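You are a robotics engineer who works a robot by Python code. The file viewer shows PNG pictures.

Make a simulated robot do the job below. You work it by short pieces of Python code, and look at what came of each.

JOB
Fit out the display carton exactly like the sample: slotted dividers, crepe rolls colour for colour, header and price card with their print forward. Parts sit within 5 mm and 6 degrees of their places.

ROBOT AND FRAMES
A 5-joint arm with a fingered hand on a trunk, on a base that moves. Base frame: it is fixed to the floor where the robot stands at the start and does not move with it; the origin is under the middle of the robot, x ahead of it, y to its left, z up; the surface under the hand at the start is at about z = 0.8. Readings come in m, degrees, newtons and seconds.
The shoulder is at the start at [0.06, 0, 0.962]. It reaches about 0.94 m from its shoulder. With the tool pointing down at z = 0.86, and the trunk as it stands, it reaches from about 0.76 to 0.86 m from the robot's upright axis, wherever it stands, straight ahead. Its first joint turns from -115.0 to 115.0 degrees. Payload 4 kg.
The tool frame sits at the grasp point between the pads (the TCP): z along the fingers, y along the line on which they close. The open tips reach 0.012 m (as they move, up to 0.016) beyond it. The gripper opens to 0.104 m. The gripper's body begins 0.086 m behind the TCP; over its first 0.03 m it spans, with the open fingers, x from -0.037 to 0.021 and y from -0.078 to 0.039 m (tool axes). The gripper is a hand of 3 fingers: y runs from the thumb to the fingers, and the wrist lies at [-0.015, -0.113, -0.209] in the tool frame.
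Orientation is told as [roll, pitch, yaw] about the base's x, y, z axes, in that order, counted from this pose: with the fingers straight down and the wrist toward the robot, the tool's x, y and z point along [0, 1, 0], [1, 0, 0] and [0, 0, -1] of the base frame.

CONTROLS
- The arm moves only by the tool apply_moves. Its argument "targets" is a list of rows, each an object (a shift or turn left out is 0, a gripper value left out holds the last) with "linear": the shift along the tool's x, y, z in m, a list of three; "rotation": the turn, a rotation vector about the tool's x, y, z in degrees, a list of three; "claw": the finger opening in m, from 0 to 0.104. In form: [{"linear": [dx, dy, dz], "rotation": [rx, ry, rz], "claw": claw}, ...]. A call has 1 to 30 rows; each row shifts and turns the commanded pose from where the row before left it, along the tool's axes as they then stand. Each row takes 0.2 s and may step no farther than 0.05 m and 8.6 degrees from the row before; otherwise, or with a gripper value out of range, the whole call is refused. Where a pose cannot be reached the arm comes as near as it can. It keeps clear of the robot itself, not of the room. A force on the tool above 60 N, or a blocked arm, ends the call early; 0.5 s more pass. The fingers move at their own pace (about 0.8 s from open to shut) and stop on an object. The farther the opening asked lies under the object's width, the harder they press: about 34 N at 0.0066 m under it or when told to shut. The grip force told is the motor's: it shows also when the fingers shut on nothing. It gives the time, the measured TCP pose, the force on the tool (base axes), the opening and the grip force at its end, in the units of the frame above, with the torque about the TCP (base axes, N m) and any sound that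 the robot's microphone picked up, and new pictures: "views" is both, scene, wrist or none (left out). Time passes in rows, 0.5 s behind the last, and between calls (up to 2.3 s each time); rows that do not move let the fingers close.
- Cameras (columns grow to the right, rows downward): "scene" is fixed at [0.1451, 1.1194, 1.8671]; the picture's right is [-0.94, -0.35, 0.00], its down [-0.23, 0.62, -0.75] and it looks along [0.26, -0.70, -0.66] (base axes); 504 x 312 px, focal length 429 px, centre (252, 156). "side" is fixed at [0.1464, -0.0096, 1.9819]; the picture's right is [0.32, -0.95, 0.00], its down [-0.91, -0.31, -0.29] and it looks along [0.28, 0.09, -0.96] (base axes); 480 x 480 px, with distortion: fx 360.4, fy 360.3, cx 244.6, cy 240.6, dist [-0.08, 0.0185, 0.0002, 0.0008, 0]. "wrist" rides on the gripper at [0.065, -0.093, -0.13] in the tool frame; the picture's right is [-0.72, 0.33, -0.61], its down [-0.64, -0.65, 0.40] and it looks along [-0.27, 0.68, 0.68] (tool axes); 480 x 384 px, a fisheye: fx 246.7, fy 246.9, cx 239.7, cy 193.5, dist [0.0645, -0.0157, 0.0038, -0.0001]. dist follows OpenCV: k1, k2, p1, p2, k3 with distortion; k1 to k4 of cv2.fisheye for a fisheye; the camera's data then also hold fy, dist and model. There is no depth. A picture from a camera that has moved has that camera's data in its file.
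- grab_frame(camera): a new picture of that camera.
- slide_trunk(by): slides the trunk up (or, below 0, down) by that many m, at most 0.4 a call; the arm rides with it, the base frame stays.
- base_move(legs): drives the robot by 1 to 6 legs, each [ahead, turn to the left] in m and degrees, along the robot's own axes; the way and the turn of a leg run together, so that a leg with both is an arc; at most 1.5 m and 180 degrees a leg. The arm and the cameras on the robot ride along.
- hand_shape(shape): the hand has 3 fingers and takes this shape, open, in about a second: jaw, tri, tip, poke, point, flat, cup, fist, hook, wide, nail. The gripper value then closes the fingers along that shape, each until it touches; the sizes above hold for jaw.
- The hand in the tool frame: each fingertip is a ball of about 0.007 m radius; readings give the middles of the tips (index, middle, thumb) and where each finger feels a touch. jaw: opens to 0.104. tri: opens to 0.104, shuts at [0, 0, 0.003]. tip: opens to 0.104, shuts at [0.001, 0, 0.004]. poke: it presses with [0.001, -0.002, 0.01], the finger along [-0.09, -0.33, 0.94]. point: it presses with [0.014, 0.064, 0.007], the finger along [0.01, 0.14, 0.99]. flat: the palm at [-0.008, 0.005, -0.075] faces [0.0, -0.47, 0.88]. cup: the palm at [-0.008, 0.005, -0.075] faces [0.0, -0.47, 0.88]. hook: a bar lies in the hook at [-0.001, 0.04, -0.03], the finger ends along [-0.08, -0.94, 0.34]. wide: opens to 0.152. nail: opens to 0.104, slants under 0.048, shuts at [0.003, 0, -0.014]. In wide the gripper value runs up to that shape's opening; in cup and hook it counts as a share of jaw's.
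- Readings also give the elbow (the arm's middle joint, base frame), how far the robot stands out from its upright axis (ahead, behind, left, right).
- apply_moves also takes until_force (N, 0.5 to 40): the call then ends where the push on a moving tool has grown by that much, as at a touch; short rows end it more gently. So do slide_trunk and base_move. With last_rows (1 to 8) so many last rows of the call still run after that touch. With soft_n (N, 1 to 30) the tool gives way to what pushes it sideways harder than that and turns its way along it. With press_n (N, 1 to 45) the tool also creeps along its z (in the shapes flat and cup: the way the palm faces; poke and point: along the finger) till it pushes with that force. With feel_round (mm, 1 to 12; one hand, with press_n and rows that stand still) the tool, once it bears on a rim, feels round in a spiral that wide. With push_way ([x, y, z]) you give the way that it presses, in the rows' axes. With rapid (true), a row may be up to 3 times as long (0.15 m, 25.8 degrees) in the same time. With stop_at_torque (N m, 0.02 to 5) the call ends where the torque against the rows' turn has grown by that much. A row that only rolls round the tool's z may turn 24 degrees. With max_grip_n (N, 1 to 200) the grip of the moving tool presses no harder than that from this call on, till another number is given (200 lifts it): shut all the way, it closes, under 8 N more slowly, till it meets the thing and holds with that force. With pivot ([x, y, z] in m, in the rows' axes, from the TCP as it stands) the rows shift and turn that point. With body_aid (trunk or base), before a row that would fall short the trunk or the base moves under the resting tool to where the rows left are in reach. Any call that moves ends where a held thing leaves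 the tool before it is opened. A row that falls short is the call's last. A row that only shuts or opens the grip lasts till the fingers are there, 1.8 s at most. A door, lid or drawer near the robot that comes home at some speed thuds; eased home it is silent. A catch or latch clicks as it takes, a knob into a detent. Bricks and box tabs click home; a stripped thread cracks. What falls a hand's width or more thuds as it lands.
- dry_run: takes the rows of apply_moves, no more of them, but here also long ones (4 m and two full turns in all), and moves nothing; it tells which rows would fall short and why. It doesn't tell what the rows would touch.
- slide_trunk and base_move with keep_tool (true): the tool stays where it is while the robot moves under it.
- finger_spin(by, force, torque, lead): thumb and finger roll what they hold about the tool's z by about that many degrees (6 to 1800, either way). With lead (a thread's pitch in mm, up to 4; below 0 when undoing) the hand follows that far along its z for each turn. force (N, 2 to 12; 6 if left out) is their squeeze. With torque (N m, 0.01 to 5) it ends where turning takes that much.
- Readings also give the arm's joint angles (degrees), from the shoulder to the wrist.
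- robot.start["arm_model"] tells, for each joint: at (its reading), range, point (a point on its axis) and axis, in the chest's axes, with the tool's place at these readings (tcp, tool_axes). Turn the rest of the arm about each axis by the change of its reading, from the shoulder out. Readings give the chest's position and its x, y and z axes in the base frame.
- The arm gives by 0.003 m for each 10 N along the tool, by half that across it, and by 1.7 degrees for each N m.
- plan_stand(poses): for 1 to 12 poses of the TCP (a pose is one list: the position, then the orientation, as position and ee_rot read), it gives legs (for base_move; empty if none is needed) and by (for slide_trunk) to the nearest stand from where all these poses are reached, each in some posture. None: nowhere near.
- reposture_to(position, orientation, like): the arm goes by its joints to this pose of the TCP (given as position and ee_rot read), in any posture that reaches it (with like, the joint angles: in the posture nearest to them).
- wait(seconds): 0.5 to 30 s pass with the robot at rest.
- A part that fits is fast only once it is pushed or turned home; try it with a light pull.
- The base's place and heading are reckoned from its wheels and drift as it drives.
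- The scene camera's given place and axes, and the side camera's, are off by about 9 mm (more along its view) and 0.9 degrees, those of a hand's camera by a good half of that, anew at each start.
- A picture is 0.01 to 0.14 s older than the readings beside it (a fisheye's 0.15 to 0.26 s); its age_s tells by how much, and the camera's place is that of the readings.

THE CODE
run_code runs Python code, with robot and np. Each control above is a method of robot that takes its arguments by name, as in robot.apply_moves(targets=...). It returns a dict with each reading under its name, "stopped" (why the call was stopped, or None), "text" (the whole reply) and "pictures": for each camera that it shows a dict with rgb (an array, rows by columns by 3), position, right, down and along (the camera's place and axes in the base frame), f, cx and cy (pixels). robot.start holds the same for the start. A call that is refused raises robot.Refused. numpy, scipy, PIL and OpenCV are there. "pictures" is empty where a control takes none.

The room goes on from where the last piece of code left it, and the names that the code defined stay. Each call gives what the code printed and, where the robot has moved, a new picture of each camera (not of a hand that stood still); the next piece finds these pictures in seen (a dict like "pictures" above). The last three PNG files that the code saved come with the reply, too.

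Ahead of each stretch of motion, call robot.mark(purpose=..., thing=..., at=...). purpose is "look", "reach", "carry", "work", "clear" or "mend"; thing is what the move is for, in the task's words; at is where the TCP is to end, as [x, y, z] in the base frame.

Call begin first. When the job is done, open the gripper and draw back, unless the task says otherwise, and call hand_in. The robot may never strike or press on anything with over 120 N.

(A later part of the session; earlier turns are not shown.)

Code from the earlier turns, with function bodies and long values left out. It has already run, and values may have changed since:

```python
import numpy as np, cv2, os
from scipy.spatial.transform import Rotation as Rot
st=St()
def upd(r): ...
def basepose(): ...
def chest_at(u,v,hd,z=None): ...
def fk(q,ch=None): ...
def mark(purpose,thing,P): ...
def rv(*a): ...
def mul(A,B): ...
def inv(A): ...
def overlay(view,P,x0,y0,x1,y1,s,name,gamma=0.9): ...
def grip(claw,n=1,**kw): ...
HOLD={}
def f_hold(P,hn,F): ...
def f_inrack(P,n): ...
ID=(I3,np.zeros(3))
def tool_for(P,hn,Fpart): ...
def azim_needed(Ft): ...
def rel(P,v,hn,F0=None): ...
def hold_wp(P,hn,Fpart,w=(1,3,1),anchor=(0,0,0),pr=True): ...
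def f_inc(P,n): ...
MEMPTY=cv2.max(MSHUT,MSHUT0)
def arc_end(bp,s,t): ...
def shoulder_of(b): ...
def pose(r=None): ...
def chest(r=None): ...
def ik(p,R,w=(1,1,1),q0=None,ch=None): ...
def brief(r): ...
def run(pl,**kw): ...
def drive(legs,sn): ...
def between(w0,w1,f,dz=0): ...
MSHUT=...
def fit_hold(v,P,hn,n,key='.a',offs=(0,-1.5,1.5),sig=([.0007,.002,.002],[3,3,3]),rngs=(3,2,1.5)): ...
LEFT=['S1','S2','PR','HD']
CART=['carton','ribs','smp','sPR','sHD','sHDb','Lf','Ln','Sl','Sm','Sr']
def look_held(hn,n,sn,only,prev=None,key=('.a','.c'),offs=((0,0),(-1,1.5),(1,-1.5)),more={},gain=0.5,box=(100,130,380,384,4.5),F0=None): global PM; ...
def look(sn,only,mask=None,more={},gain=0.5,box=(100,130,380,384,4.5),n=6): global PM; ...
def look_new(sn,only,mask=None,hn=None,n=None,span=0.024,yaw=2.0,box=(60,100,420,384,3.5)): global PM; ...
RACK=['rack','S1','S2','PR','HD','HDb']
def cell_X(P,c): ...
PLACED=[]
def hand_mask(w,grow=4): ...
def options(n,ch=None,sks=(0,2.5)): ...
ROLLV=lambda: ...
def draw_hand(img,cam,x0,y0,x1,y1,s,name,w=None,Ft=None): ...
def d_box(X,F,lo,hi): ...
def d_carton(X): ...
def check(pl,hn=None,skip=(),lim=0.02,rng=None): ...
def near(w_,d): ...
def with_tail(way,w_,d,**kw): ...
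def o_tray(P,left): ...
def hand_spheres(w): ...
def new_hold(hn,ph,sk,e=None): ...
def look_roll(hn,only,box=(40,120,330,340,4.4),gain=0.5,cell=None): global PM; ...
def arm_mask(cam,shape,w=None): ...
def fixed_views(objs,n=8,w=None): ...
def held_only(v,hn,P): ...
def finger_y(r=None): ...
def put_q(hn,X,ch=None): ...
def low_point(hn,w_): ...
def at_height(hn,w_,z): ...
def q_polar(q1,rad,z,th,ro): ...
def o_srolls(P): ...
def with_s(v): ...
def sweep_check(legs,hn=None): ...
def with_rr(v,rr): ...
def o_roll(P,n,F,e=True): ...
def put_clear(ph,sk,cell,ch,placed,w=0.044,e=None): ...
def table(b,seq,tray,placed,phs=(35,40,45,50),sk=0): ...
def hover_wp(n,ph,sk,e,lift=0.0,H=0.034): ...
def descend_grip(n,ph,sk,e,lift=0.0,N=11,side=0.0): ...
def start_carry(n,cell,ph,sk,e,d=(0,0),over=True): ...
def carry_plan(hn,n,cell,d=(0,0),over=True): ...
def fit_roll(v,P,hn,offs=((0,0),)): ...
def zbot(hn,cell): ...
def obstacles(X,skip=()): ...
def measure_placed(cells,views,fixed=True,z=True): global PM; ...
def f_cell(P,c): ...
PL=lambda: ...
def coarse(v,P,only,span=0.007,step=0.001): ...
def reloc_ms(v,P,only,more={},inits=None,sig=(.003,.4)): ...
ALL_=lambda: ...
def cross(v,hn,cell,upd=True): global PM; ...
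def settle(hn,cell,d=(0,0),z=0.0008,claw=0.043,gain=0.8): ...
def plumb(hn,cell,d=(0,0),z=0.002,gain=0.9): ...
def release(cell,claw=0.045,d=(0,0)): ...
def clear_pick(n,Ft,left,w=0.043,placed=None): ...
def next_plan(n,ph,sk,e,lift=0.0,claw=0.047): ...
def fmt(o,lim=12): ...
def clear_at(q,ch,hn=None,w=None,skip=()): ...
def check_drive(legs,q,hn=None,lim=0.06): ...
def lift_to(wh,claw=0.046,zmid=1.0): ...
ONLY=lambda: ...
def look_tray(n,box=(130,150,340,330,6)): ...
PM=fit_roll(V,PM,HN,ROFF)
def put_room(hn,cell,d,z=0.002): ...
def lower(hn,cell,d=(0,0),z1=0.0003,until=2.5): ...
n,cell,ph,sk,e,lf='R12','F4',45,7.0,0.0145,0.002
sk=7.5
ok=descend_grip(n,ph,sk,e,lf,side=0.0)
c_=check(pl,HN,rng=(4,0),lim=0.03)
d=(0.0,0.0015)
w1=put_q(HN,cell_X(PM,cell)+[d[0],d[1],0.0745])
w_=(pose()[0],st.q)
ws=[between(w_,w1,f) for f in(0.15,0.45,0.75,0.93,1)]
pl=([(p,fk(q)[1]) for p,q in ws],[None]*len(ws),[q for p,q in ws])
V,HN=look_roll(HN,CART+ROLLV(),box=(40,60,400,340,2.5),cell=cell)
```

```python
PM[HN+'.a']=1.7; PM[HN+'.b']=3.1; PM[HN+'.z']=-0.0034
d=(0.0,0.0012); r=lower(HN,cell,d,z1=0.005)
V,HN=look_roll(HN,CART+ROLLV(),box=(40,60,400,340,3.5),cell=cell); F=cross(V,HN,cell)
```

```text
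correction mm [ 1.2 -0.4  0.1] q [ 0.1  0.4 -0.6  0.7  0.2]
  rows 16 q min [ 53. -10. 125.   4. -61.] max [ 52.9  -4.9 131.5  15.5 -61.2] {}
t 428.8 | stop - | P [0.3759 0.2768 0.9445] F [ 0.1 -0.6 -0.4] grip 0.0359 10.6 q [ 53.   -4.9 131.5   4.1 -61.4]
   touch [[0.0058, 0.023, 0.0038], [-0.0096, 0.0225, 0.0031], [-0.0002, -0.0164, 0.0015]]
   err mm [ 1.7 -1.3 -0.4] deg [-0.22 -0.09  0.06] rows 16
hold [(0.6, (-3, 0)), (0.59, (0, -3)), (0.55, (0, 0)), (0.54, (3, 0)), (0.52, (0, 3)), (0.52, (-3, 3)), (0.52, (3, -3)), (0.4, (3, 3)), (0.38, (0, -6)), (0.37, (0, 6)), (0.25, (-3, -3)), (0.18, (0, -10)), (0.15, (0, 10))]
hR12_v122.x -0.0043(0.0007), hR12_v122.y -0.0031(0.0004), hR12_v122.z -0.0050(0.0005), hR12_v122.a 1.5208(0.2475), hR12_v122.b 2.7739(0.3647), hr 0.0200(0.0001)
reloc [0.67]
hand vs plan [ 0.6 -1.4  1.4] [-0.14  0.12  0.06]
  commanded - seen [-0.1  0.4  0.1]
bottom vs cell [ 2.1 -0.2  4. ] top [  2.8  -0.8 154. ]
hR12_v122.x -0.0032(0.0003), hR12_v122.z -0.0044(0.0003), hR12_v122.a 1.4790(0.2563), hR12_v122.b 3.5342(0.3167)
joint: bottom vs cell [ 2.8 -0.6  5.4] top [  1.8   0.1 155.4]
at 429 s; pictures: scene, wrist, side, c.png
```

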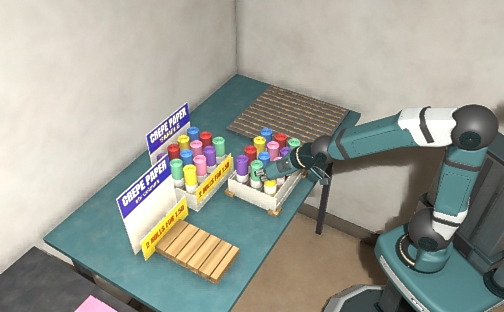

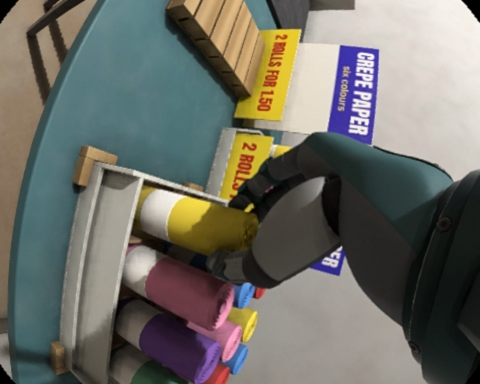

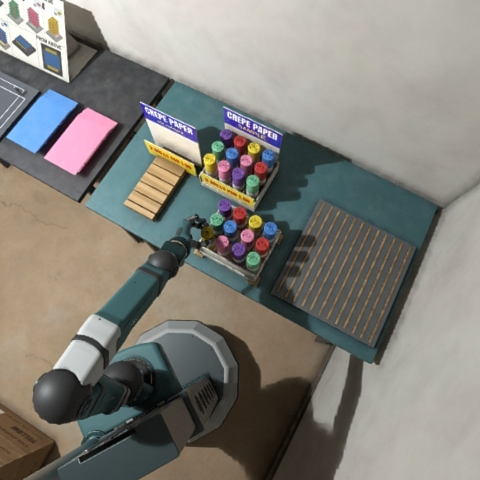

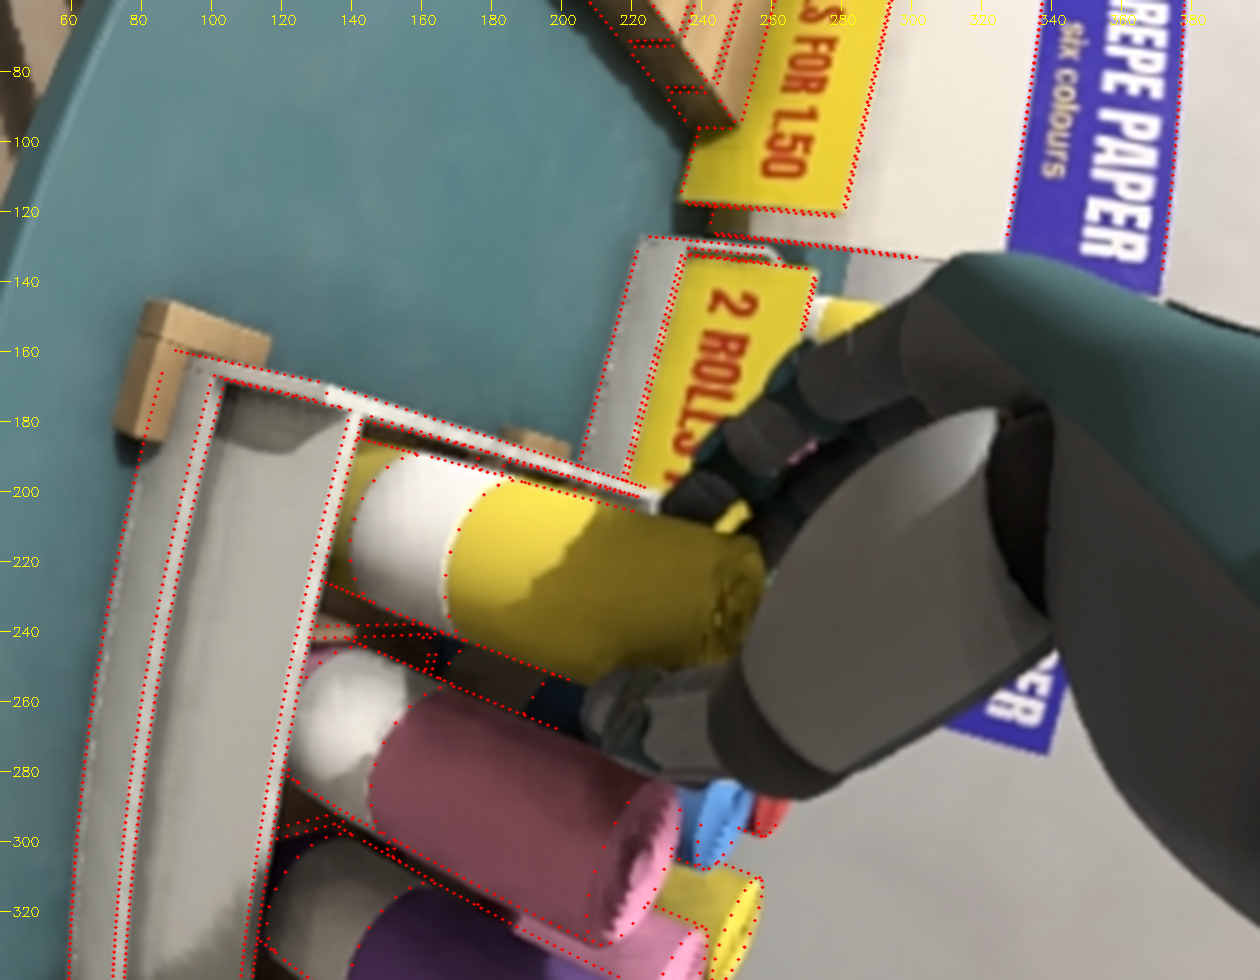

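```python
d=(0.0003,0.0008); r=plumb(HN,cell,d,0.0023,gain=0.85)
V=release(cell,0.051,d); measure_placed([cell,'F3','M4'],[V],z=False,fixed=True)
print({k:HOLD[k] for k in HOLD if k[1] in 'LS' and '_' not in k})
```

```text
plumb mm [-1.3  0.3 -3.2] [-0.   0.2  0.3 -0.2  0.2]
t 429.9 | stop - | P [0.3724 0.2772 0.9444] F [-0.3  0.2 -0.5] grip 0.0365 11.6 q [ 53.   -4.7 131.6   3.9 -60.7]
   touch [[0.0061, 0.0231, 0.0031], [-0.0094, 0.022, 0.003], [-0.0005, -0.0155, 0.0016]]
   err mm [-1.1 -0.2  1.1] deg [ 0.31 -0.39 -0.21] rows 3
t 430.9 | stop - | P [0.3725 0.2773 0.9442] F [ 1.4 -0.   0.5] grip 0.0504 0.0 q [ 53.   -4.7 131.6   3.9 -60.7]
   mean force [-0.34, 0.0, -0.22]
   tips [[0.0066, 0.0323, 0.0031], [-0.0106, 0.0332, 0.004], [0.0006, -0.0322, 0.0028]]
reloc [0.5, 0.5, 0.49, 0.5, 0.36]
hand vs plan [ 0.8  1.  -1.7] [-0.02 -0.05 -0.48]
NOT SYNCED
v123 n 83 / 124 med|r| 0.32
scene_now n 72 / 78 med|r| 0.26
side_now n 108 / 124 med|r| 0.26
{'F4': [-0.2, 1.4], 'F3': [-2.1, 0.7], 'M4': [0.1, -2.8]} rfz 0.81
{'hL1': (array([[ 0.,  1.,  0.],
       [ 1.,  0.,  0.],
       [ 0.,  0., -1.]]), array([ 0.    , -0.0215,  0.0545])), 'hL1b': (array([[ 0.,  1.,  0.],
       [ 1.,  0.,  0.],
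       [ 0.,  0., -1.]]), array([ 0.    , -0.0215,  0.0545])), 'hL1c': (array([[ 0.,  1.,  0.],
       [ 1.,  0.,  0.],
       [ 0.,  0., -1.]]), array([ 0.    , -0.0215,  0.0545])), 'hL1d': (array([[ 0.,  1.,  0.],
       [ 1.,  0.,  0.],
       [ 0.,  0., -1.]]), array([ 0.    , -0.0215,  0.0545])), 'hL1e': (array([[ 0.,  1.,  0.],
       [ 1.,  0.,  0.],
       [ 0.,  0., -1.]]), array([ 0.    , -0.0215,  0.0545])), 'hL2': (array([[ 0.,  1.,  0.],
       [ 1.,  0.,  0.],
       [ 0.,  0., -1.]]), array([ 0.    , -0.0215,  0.0545])), 'hL2b': (array([[ 0.,  1.,  0.],
       [ 1.,  0.,  0.],
       [ 0.,  0., -1.]]), array([ 0.    , -0.0215,  0.0545])), 'hL2c': (array([[ 0.,  1.,  0.],
       [ 1.,  0.,  0.],
       [ 0.,  0., -1.]]), array([ 0.    , -0.0215,  0.0545])), 'hL2d': (array([[ 0.,  1.,  0.],
       [ 1.,  0.,  0.],
       [ 0.,  0., -1.]]), array([ 0.    , -0.0215,  0.0545])), 'hL2e': (array([[ 0.,  1.,  0.],
       [ 1.,  0.,  0.],
       [ 0.,  0., -1.]]), array([ 0.    , -0.0215,  0.0545])), 'hL2f': (array([[ 0.,  1.,  0.],
       [ 1.,  0.,  0.],
       [ 0.,  0., -1.]]), array([ 0.    , -0.0215,  0.0545])), 'hL2g': (array([[ 0.,  1.,  0.],
       [ 1.,  0.,  0.],
       [ 0.,  0., -1.]]), array([ 0.    , -0.0215,  0.0545])), 'hL2h': (array([[ 0.,  1.,  0.],
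       [ 1.,  0.,  0.],
       [ 0.,  0., -1.]]), array([ 0.    , -0.0215,  0.0545])), 'hL2i': (array([[ 0.,  1.,  0.],
       [ 1.,  0.,  0.],
       [ 0.,  0., -1.]]), array([ 0.    , -0.0215,  0.0545])), 'hS': (array([[ 0.    ,  0.6884,  0.7254],
       [ 1.    ,  0.    ,  0.    ],
       [ 0.    ,  0.7254, -0.6884]]), array([0.    , 0.009 , 0.0547])), 'hS3': (array([[ 0.    ,  0.6819,  0.7315],
       [ 1.    ,  0.    ,  0.    ],
       [ 0.    ,  0.7315, -0.6819]]), array([0.    , 0.009 , 0.0555])), 'hS3b': (array([[ 0.    ,  0.6819,  0.7315],
       [ 1.    ,  0.    ,  0.    ],
       [ 0.    ,  0.7315, -0.6819]]), array([0.    , 0.009 , 0.0555])), 'hS3c': (array([[ 0.    ,  0.6819,  0.7315],
       [ 1.    ,  0.    ,  0.    ],
       [ 0.    ,  0.7315, -0.6819]]), array([0.    , 0.009 , 0.0555])), 'hS2': (array([[ 0.    ,  0.6888,  0.725 ],
       [ 1.    ,  0.    ,  0.    ],
       [ 0.    ,  0.725 , -0.6888]]), array([0.   , 0.009, 0.053])), 'hS1': (array([[ 0.    ,  0.7231,  0.6907],
       [ 1.    ,  0.    ,  0.    ],
       [ 0.    ,  0.6907, -0.7231]]), array([0.   , 0.009, 0.053]))}
at 431 s; pictures: scene, wrist, side
```

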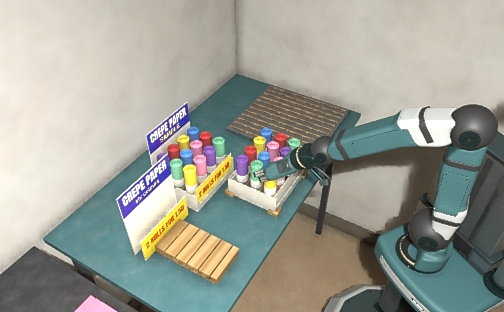

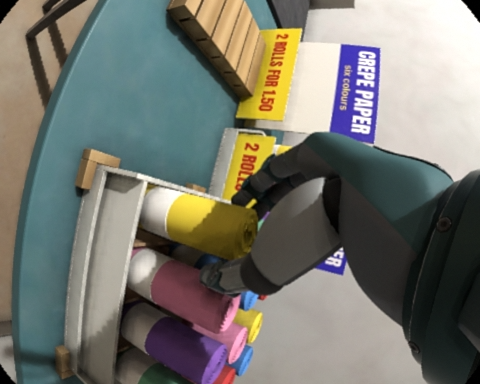

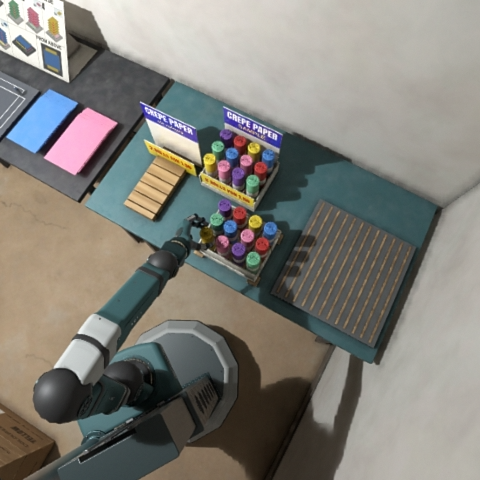

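```python
print(st.r['trunk travel left (down, up)'])
R_V=np.array([[0,1,0],[1,0,0],[0,0,-1.]])
HOLD['hH']=(R_V,np.array([0,0.001,PM['hh']-0.0175])); 
for kk in('.x','.y','.z','.a','.b','.c'): PM['hH'+kk]=0.0
PM['hH.b']=3.0; PM['hH.c']=-2.5; PM['hH.z']=0.0
HOLD['hH']=(R_V,np.array([0,0.001,PM['hh']-0.014]))
Fpick=tool_for(PM,'hH',f_inrack(PM,'HD')); print('pick',np.round(Fpick[1],4),azim_needed(Fpick))
Q=dict(PM); Q['hH.b']=4; Q['hH.c']=-3.5
Fput=tool_for(Q,'hH',mul(f_inc(PM,'HD'),(rv(-1.0,0,0),np.zeros(3)))); print('put',np.round(Fput[1],4),azim_needed(Fput))
from scipy.optimize import brentq
bp=basepose(); z0=chest()[0][2]
def s_for(Ft,t,bp):
    az,wpt=azim_needed(Ft); nn=np.array([-np.sin(np.radians(az)),np.cos(np.radians(az))]); return brentq(lambda s:(wpt[:2]-shoulder_of(arc_end(bp,s,t)))@nn,-1.4,1.4)
for t in(18,24,30):
    s=s_for(Fpick,t,bp); b=arc_end(bp,s,t); s2=s_for(Fput,0,b); b2=arc_end(b,s2,0)
    print('== t',t,round(s,3),np.round(b,3),'leg gap',round(np.hypot(0.355-b[0],0.667-b[1])-0.326,3),'back',round(s2,3),np.round(b2,3))
    for dz in(0.1,0.18,0.25):
        print('   dz',dz,[np.round(ik(F[1]+[0,0,h],F[0],ch=chest_at(*bb,z0+dz))[0]).tolist() for F,h,bb in((Fpick,0,b),(Fpick,0.18,b),(Fput,0.18,b2),(Fput,0,b2))])
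```

```text
[-0.475, 0.515]
pick [0.6292 0.5602 1.0296] (np.float64(2.8037201376766325), array([0.51  , 0.5393, 1.2351]))
put [0.5186 0.2004 1.028 ] (np.float64(2.446650403005916), array([0.3921, 0.181 , 1.2292]))
== t 18 0.269 [-0.026  0.456 75.921] leg gap 0.11 back -0.365 [-0.115  0.102 75.921]
   dz 0.1 [[73.0, 27.0, 88.0, 26.0, -0.0], [73.0, 24.0, 64.0, 54.0, -0.0], [73.0, 18.0, 73.0, 48.0, -2.0], [73.0, 22.0, 96.0, 21.0, -2.0]]
   dz 0.18 [[73.0, 32.0, 94.0, 15.0, -0.0], [73.0, 23.0, 77.0, 41.0, -0.0], [73.0, 18.0, 86.0, 35.0, -2.0], [73.0, 28.0, 101.0, 10.0, -2.0]]
   dz 0.25 [[73.0, 39.0, 95.0, 7.0, -0.0], [73.0, 25.0, 86.0, 30.0, -0.0], [73.0, 20.0, 94.0, 25.0, -2.0], [73.0, 36.0, 102.0, 1.0, -2.0]]
== t 24 0.262 [-0.042  0.453 81.921] leg gap 0.125 back -0.356 [-0.092  0.101 81.921]
   dz 0.1 [[79.0, 30.0, 83.0, 28.0, -0.0], [79.0, 28.0, 56.0, 56.0, -0.0], [79.0, 14.0, 78.0, 47.0, -2.0], [79.0, 20.0, 100.0, 20.0, -2.0]]
   dz 0.18 [[79.0, 35.0, 88.0, 18.0, -0.0], [79.0, 27.0, 71.0, 43.0, -0.0], [79.0, 15.0, 90.0, 34.0, -2.0], [79.0, 26.0, 105.0, 8.0, -2.0]]
   dz 0.25 [[79.0, 42.0, 90.0, 10.0, -0.0], [79.0, 29.0, 80.0, 32.0, -0.0], [79.0, 18.0, 97.0, 24.0, -2.0], [79.0, 34.0, 106.0, -1.0, -2.0]]
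== t 30 0.257 [-0.057  0.452 87.921] leg gap 0.139 back -0.351 [-0.07   0.101 87.921]
   dz 0.1 [[85.0, 34.0, 77.0, 30.0, -0.0], [85.0, 34.0, 48.0, 60.0, -0.0], [85.0, 11.0, 81.0, 46.0, -2.0], [85.0, 17.0, 104.0, 18.0, -2.0]]
   dz 0.18 [[85.0, 39.0, 82.0, 20.0, -0.0], [85.0, 31.0, 65.0, 45.0, -0.0], [85.0, 12.0, 93.0, 34.0, -2.0], [85.0, 24.0, 108.0, 7.0, -2.0]]
   dz 0.25 [[85.0, 45.0, 84.0, 12.0, -0.0], [85.0, 33.0, 74.0, 35.0, -0.0], [85.0, 15.0, 101.0, 23.0, -2.0], [85.0, 32.0, 110.0, -2.0, -2.0]]
at 431 s; pictures: none, as the robot has not moved
```

```python
t=14; s=s_for(Fpick,t,bp); bH=arc_end(bp,s,t); chH=chest_at(*bH); print(s,bH,'leg gap',round(np.hypot(0.355-bH[0],0.667-bH[1])-0.326,3))
s2=s_for(Fput,0,bH); b2=arc_end(bH,s2,0); print(s2,b2,np.round(ik(Fput[1],Fput[0],ch=chest_at(*b2))[0]))
qh=ik(Fpick[1]+[-0.02,0,0.075],Fpick[0],ch=chH)[0]; print(np.round(qh,1)); qh[0]-=5
print('before',np.round(fk(qh)[0],3),'after',np.round(fk(qh,chH)[0],3))
pl=lift_to((fk(qh)[0],qh),claw=0.03,zmid=1.06); check(pl,rng=(4,0),lim=0.06); check_drive([[s,t]],qh,lim=0.09)
```

```text
0.2750256079113529 [-0.0151  0.4574 71.921 ] leg gap 0.099
-0.37349003572804396 [-0.131   0.1024 71.921 ] [69. 20. 83. 36. -2.]
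[69.  16.4 74.7 50.1  0. ]
before [0.506 0.21  1.103] after [0.603 0.613 1.105]
  rows 17 q min [ 53.  -9.  75.   4. -61.] max [ 64.   16.4 131.5  50.1   0. ] {'M3': (59.4, 'middle', 4), 'F3': (32.4, 'thumb', 4), 'M4': (31.2, 'index', 4), 'F4': (19.1, 'index', 4)}
drive ends [-0.015  0.457 71.921] {'HD': (45, 'index')}
at 431 s; pictures: none, as the robot has not moved
```

```python
mark('reach','header',Fpick[1]); r=run(pl)
SN='st17'; r=drive([[s+0.006,t]],SN)
V,_=look_new(SN,RACK+['HD','HDb','PR']+CART,mask=MEMPTY,box=(0,60,420,384,3)); print(RACK,CART)
_=measure_placed(PLACED,[],z=False,fixed=True)
```

```text
t 434.8 | stop - | P [0.5076 0.2108 1.1031] F [ 0.6  0.8 -0.2] grip 0.0314 0.0 q [64.  16.7 74.1 50.4  0.3]
   err mm [1.4 0.6 0.5] deg [ 0.2  -0.06 -0.05] rows 17
t 437.2 | stop - | P [0.604  0.6313 1.104 ] F [-0.2 -0.4 -0.1] grip 0.0314 0.0 q [64.  16.7 74.1 50.4  0.2]
planned [-0.0126  0.4629 71.921 ] by wheels [-0.0147  0.4688 72.5204]
search [[5.4464, 0.0075, -0.003, -0.5], [5.4138, 0.0075, -0.0045, 0.0], [5.4041, 0.0075, -0.003, 0.0]] median 2.69
v124 n 631 / 653 med|r| 0.15
st17.x 0.0532(0.0001), st17.y 0.0086(0.0004), st17.c -3.8226(0.0248), v124.z 0.0008(0.0002), v124.a -0.1013(0.0310), v124.b 0.0597(0.0371)
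score 0.73
  commanded - seen [0. 0. 0.]
base [-0.0066  0.468  72.2164]
['rack', 'S1', 'S2', 'PR', 'HD', 'HDb'] ['carton', 'ribs', 'smp', 'sPR', 'sHD', 'sHDb', 'Lf', 'Ln', 'Sl', 'Sm', 'Sr']
scene_now n 4 / 4 med|r| 0.21
side_now n 484 / 584 med|r| 0.23
{'B1': [1.2, 0.3], 'M1': [-1.5, -1.5], 'B2': [-2.5, -3.3], 'F1': [-0.2, 1.1], 'B3': [-1.6, -1.1], 'B4': [-1.0, -1.5], 'M2': [-0.8, -3.2], 'M3': [0.6, 2.4], 'F2': [2.1, -0.3], 'F3': [-1.2, 0.4], 'M4': [0.0, -4.5], 'F4': [-0.6, 2.0]} rfz 0.81
at 437 s; pictures: scene, wrist, side, c.png
```

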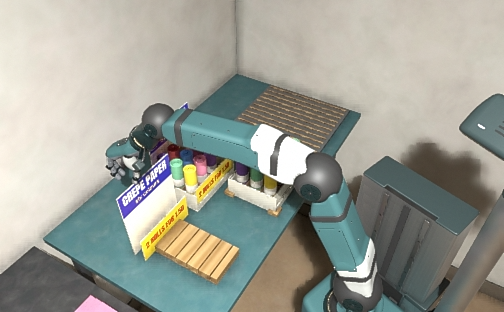

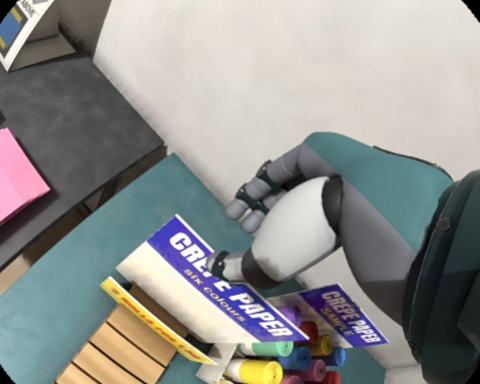

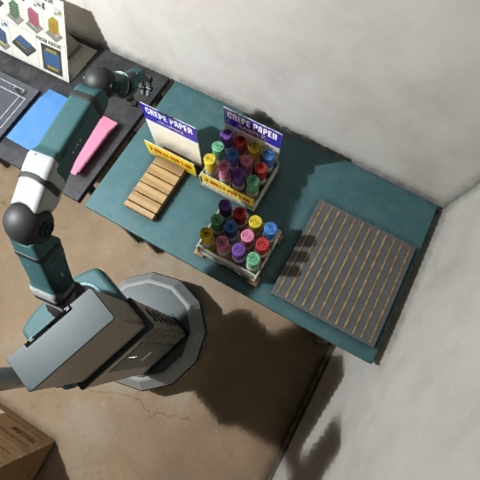

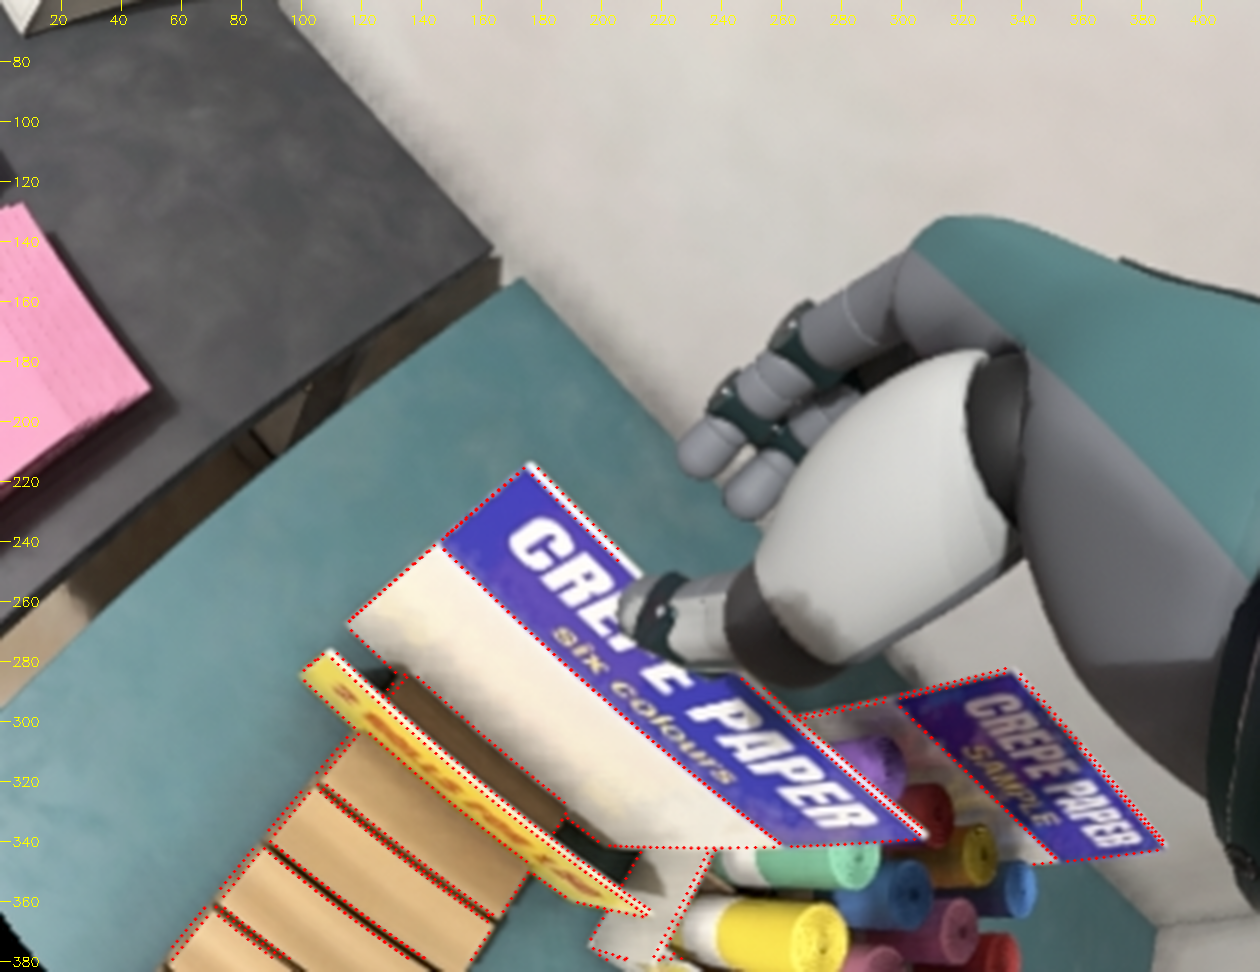

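```python
RACK=['rack','PR','HD','HDb']
wg=hold_wp(PM,'hH',f_inrack(PM,'HD'),w=(3,3,0.3),anchor=HOLD['hH'][1]); w_=(pose()[0],st.q)
pl=with_tail([near(wg,[0,0.012,0.048]),near(wg,[0,0.001,0.028])],wg,[0,0,0.006],vmax=0.03,rmax=6); check(pl,lim=0.04)
r=run(pl)
V=look(SN,RACK+CART,mask=MEMPTY,more={'rkHD.b':(PM['rkHD.b'],0.2)},box=(60,130,420,384,3.5))
Ft=V['tool'](PM); F=mul(inv(f_inrack(PM,'HD')),Ft); print('tool in header',np.round(F[1]*1e3,1),np.round(np.degrees(Rot.from_matrix(F[0]@R_V).as_rotvec()),1))
```

```text
wp [0.6292 0.5602 1.0296] turn err [-0.0136 -0.0006 -1.0196] q [70.3741 18.6323 83.2743 39.3581  0.0485] 
  rows 7 q min [65. 17. 74. 39.  0.] max [70.4 18.6 83.3 50.4  0.2] {'HD': (12.2, 'index', 3)}
t 439.1 | stop - | P [0.6293 0.56   1.032 ] F [-0.1 -0.   0.6] grip 0.0314 0.0 q [70.4 18.5 83.3 39.6 -0.1]
   err mm [ 0.2 -0.1  2.3] deg [0.12 0.25 0.11] rows 7
reloc [0.76]
rkHD.b 1.0136(0.0275)
hand vs plan [-0.9  0.4  0.2] [-0.09  0.07  0.04]
  commanded - seen [ 0.3  0.2 -0.8]
tool in header [ -0.4   1.5 227.3] [-0.1 -2.8  1.5]
at 439 s; pictures: scene, wrist, side, c.png
```

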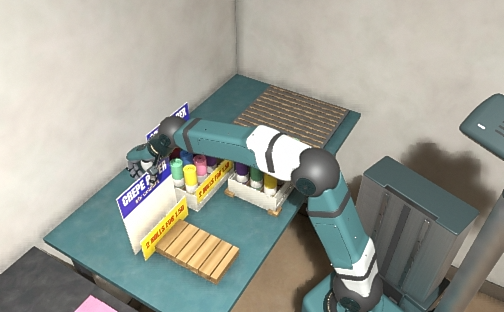

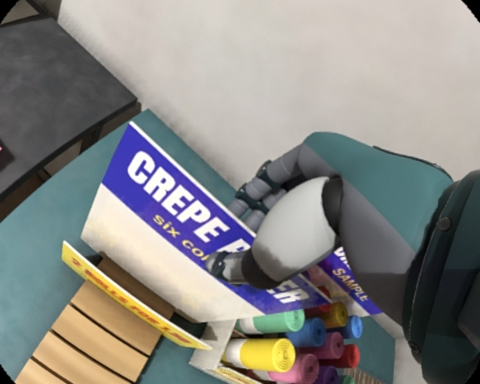

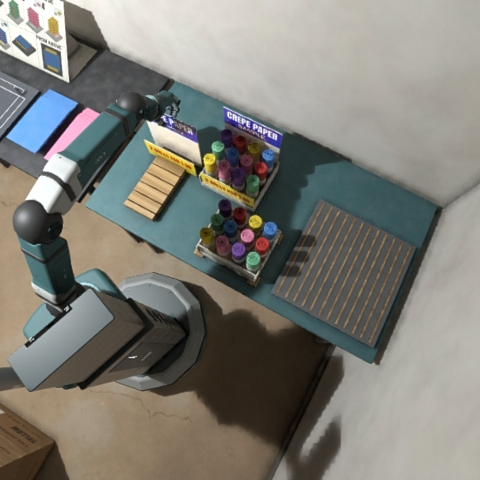

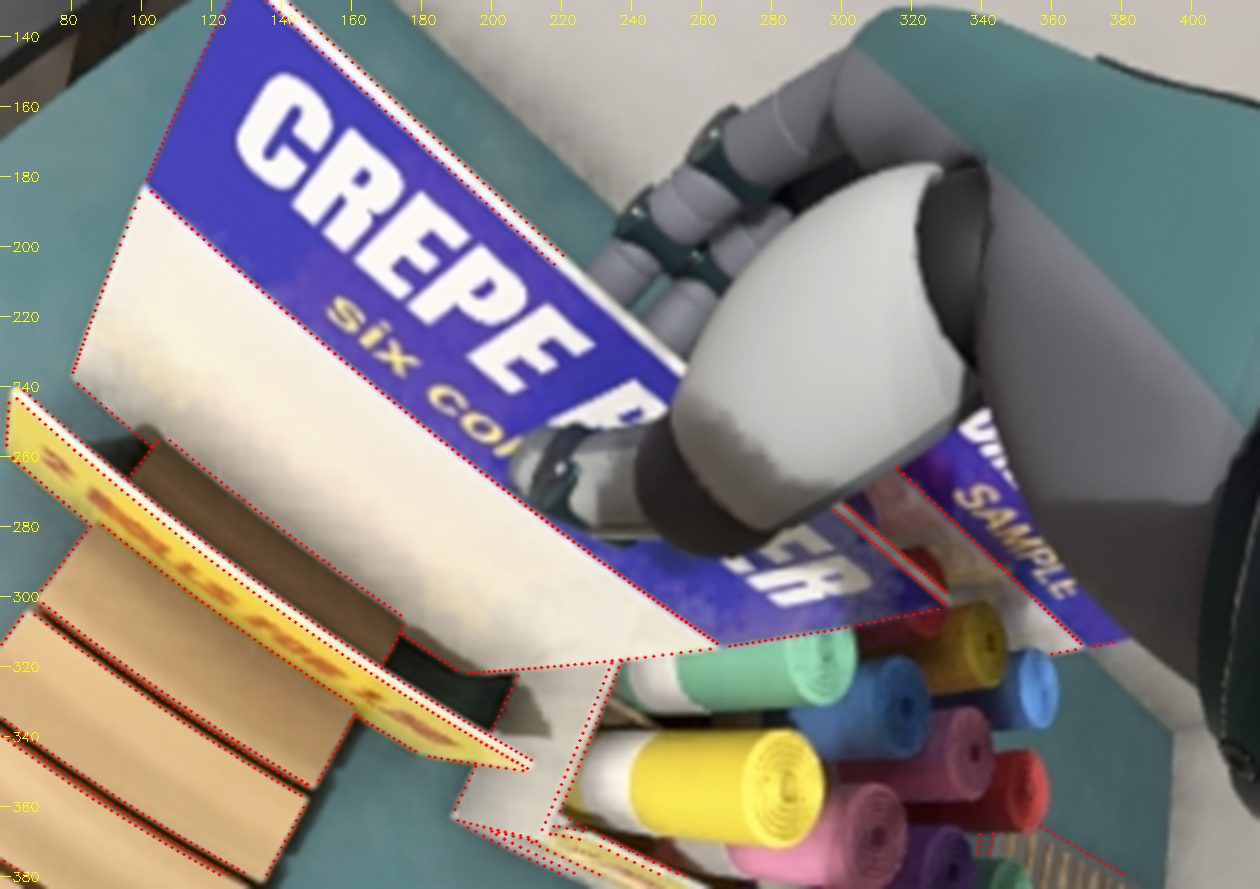

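```python
def trunk(by,**kw):
    r=upd(robot.slide_trunk(by=float(by),**kw)); dz=r['chest position'][2]-st.cz; st.ch=(st.ch[0]+[0,0,dz],st.ch[1]); st.cz+=dz; brief(r); print('   trunk moved',round(dz,4)); return r
r=grip(0.0,max_grip_n=20)
mark('carry','header',Fput[1]); LEFT.remove('HD'); HN='hH'
r=trunk(0.04,until_force=6); print(r['text'][:600])
V,HN=look_held(HN,'HD',SN,['rack','PR']+CART,key=('.b','.c'),offs=((0,0),(2,-1),(-2,0),(4,-1),(6,0)),box=(40,100,420,384,3.3),F0=f_inrack(PM,'HD'))
```

```text
t 441.0 | stop - | P [0.6286 0.561  1.0294] F [-0.5  0.  -0.5] grip 0.0016 20.3 q [70.4 18.6 83.2 39.6  0. ]
   mean force [-0.01, 0.13, -0.04]
   touch [[0.0083, -0.0019, 0.0031], [-0.0113, -0.0022, 0.0027], [0.0014, -0.0053, 0.0025]]
   tips [[0.008, 0.0022, 0.0039], [-0.0108, 0.0028, 0.004], [0.0013, -0.0092, 0.002]]
t 444.1 | stop - | P [0.6274 0.5593 1.0683] F [ 0.4  0.4 -0.6] grip 0.0002 19.9 q [70.4 18.5 82.8 40.  -0.1]
   touch [[0.0059, -0.002, 0.003], [-0.0101, -0.0025, 0.0027], [-0.0005, -0.0051, 0.0016]]
   trunk moved 0.0395
t: 444.1
position: [0.6631, 0.4832, 1.0699]
ee_rot: [0.1, -1.6, -4.4]
ft_force: [0.5, 0.3, -0.6]
torque: [-0.01, -0.02, 0.0]
grip_width: 0.0002
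grip_force: 19.9
shape: jaw
fingertips: [[0.0058, 0.0021, 0.0031], [-0.0108, 0.0018, 0.0034], [0.0013, -0.0092, 0.002]]
touch: [[0.0059, -0.002, 0.003], [-0.0101, -0.0025, 0.0027], [-0.0005, -0.0051, 0.0016]]
joint angles: [70.4, 18.5, 0.0, 82.8, 0.0, 40.0, -0.1]
elbow: [0.1908, 0.506, 1.3082]
trunk travel left (down, up): [-0.515, 0.475]
robot x, y, heading: [0.0201, 0.4616, 65.8]
stands out: [0.322, 0.286, 0.326, 0.624]
chest position: [0.0221, 0.462
reloc [0.71]
hand vs plan [-0.7 -1.5  1.7] [0.22 0.06 0.05]
hold [(0.48, (4, -1)), (0.42, (2, -1)), (0.41, (0, 0)), (0.23, (6, 0)), (0.23, (-2, 0))]
hH_v126.x -0.0018(0.0001), hH_v126.y -0.0023(0.0003), hH_v126.z 0.0010(0.0002), hH_v126.a 0.7695(0.0993), hH_v126.b 5.1021(0.0701), hH_v126.c -0.7182(0.0720)
  commanded - seen [ 0.2  0.5 -0.5]
REL [-12.77   0.21  41.72] [0.86 2.38 0.86]
at 444 s; pictures: scene, wrist, side, c.png
```

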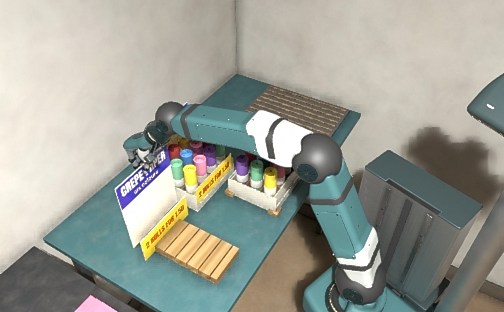

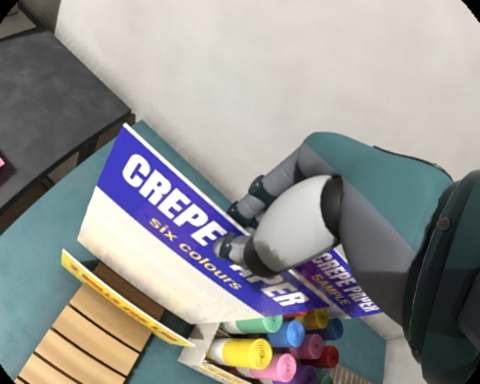

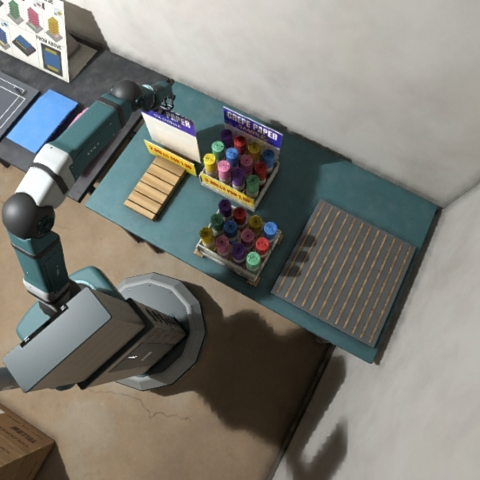

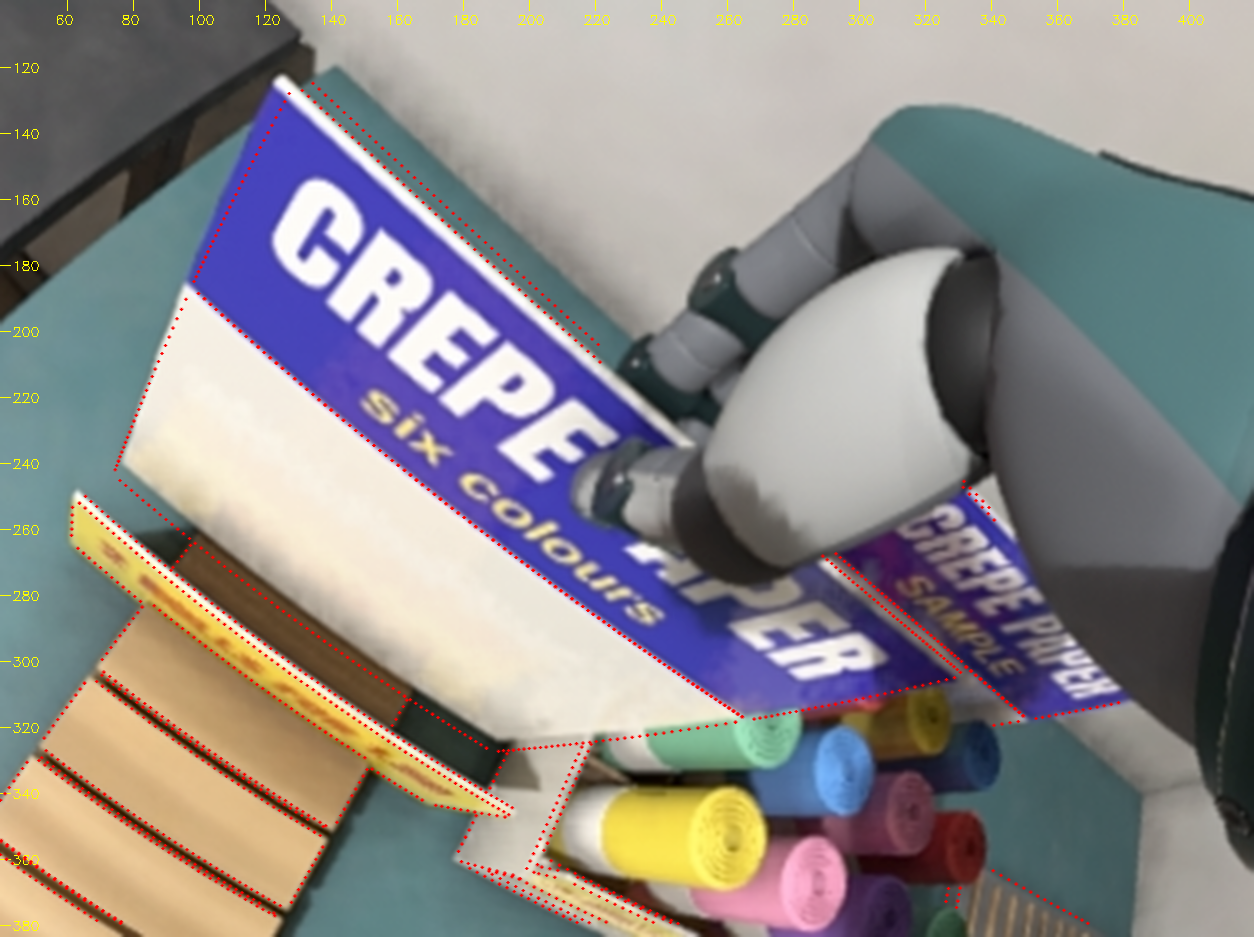

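```python
for k,x in zip(('.x','.y','.z','.a','.b','.c'),(-0.0036,-0.0005,0,0,3.2,-1.5)): PM[HN+k]=x
PM=fit_hold(V,PM,HN,'HD',key=('.b','.c'),offs=((0,0),(1,-1),(-1,0),(0,-2),(1,1)),rngs=(4,2,1.5))
overlay(V,PM,40,100,420,384,3.3,'c.png'); print(*[np.round(x,2) for x in rel(PM,V,HN,f_inrack(PM,'HD'))])
```

```text
hold [(0.93, (-1, 0)), (0.93, (1, -1)), (0.93, (1, 1)), (0.93, (0, 0)), (0.91, (0, -2))]
hH_v126.x -0.0040(0.0001), hH_v126.y 0.0006(0.0001), hH_v126.z 0.0008(0.0001), hH_v126.a 0.1725(0.0420), hH_v126.b 2.8851(0.0264), hH_v126.c -0.8947(0.0329)
[-6.18  0.87 41.18] [0.29 0.15 0.67]
at 444 s; pictures: c.png
```

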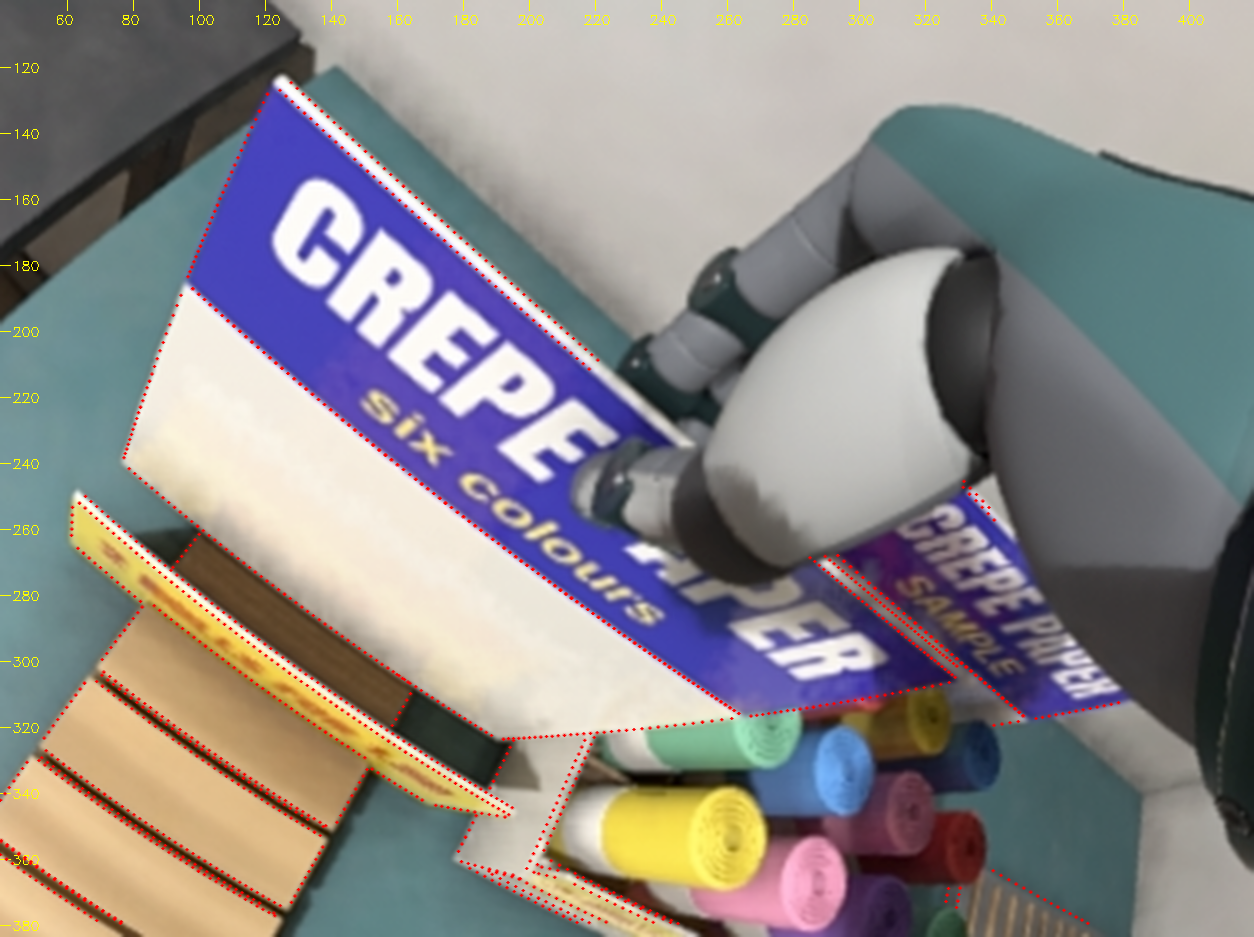

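```python
Ftilt=lambda z,a=-1.0,dv=0:mul(f_inc(PM,'HD'),(rv(a,0,0),np.array([0,dv,z])))
Fp=tool_for(PM,HN,Ftilt(0)); b=basepose()
for t2 in(0,2,4):
    s2=s_for(Fp,t2,b); b2=arc_end(b,s2,t2); p,R=fk(st.q,chest_at(*b2)); print(t2,round(s2,4),np.round(b2,3),'card',np.round(f_hold(PM,HN,(R,p))[1],4),'slot',np.round(f_inc(PM,'HD')[1],4),np.round(ik(Fp[1],Fp[0],ch=chest_at(*b2,z0))[0]-st.q,1))
```

```text
0 -0.3522 [-0.114  0.132 72.306] card [0.5121 0.2245 0.8405] slot [0.5186 0.1954 0.801 ] [ 2.2 -0.5  2.  -2.8 -1.8]
2 -0.351 [-0.108  0.131 74.306] card [0.5148 0.2457 0.8405] slot [0.5186 0.1954 0.801 ] [ 4.2 -1.2  3.  -3.1 -1.8]
4 -0.3499 [-0.102  0.131 76.306] card [0.5166 0.2668 0.8405] slot [0.5186 0.1954 0.801 ] [ 6.2 -1.9  4.  -3.3 -1.8]
at 444 s; pictures: none, as the robot has not moved
```

```python
t2=-2.5; s2=s_for(Fp,t2,b); print(s2)
r=trunk(0.135); SN='st18'; r=drive([[s2+0.002,t2]],SN)
V,HN=look_new(SN,CART+PL(),mask=MSHUT,hn=HN,n='HD',box=(0,100,420,384,3))
PM=fit_hold(V,PM,HN,'HD',key=('.b','.c'),offs=((0,0),(1,-1),(-1,0),(3,-1),(0,-2)),rngs=(4,2,1.5))
overlay(V,PM,0,100,420,384,3,'c.png'); print(*[np.round(x,2) for x in rel(PM,V,HN,f_inc(PM,'HD'))])
```

```text
-0.3539020136864721
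t 446.2 | stop - | P [0.6278 0.5595 1.2052] F [-0.3 -0.2 -0.1] grip 0.0002 19.7 q [70.3 18.6 83.5 39.2  0. ]
   touch [[0.0056, -0.0018, 0.0028], [-0.0101, -0.0019, 0.0032], [-0.0002, -0.005, 0.001]]
   trunk moved 0.1361
t 448.8 | stop - | P [0.5156 0.1963 1.2055] F [-0.5 -0.1 -1.2] grip 0.0002 20.1 q [70.4 18.5 83.4 39.3 -0.1]
   touch [[0.006, -0.0021, 0.0033], [-0.0104, -0.0019, 0.0038], [0.0013, -0.0054, 0.0024]]
planned [-0.1212  0.1348 69.8059] by wheels [-0.1226  0.1343 69.7029]
search [[4.3992, 0.0, 0.0, 0.0], [4.3575, 0.0, 0.0, -0.5], [4.329, 0.0, 0.0015, 0.0]] median 2.9
v127 n 818 / 1095 med|r| 0.23
st18.x 0.0299(0.0002), st18.y 0.0166(0.0004), st18.c -3.9083(0.0205), v127.z -0.0002(0.0001), v127.a 0.0486(0.0348), v127.b 0.1710(0.0426)
score 0.49
NOT SYNCED
hold [(0.93, (1, -1)), (0.92, (0, -2)), (0.92, (0, 0)), (0.92, (-1, 0)), (0.37, (3, -1))]
hH_v127.x -0.0039(0.0001), hH_v127.y 0.0008(0.0001), hH_v127.z 0.0006(0.0001), hH_v127.a 0.1772(0.0423), hH_v127.b 2.9060(0.0264), hH_v127.c -1.0095(0.0327)
[-11.88   1.89 178.14] [ 0.37  1.25 -1.92]
at 449 s; pictures: scene, wrist, side, c.png
```

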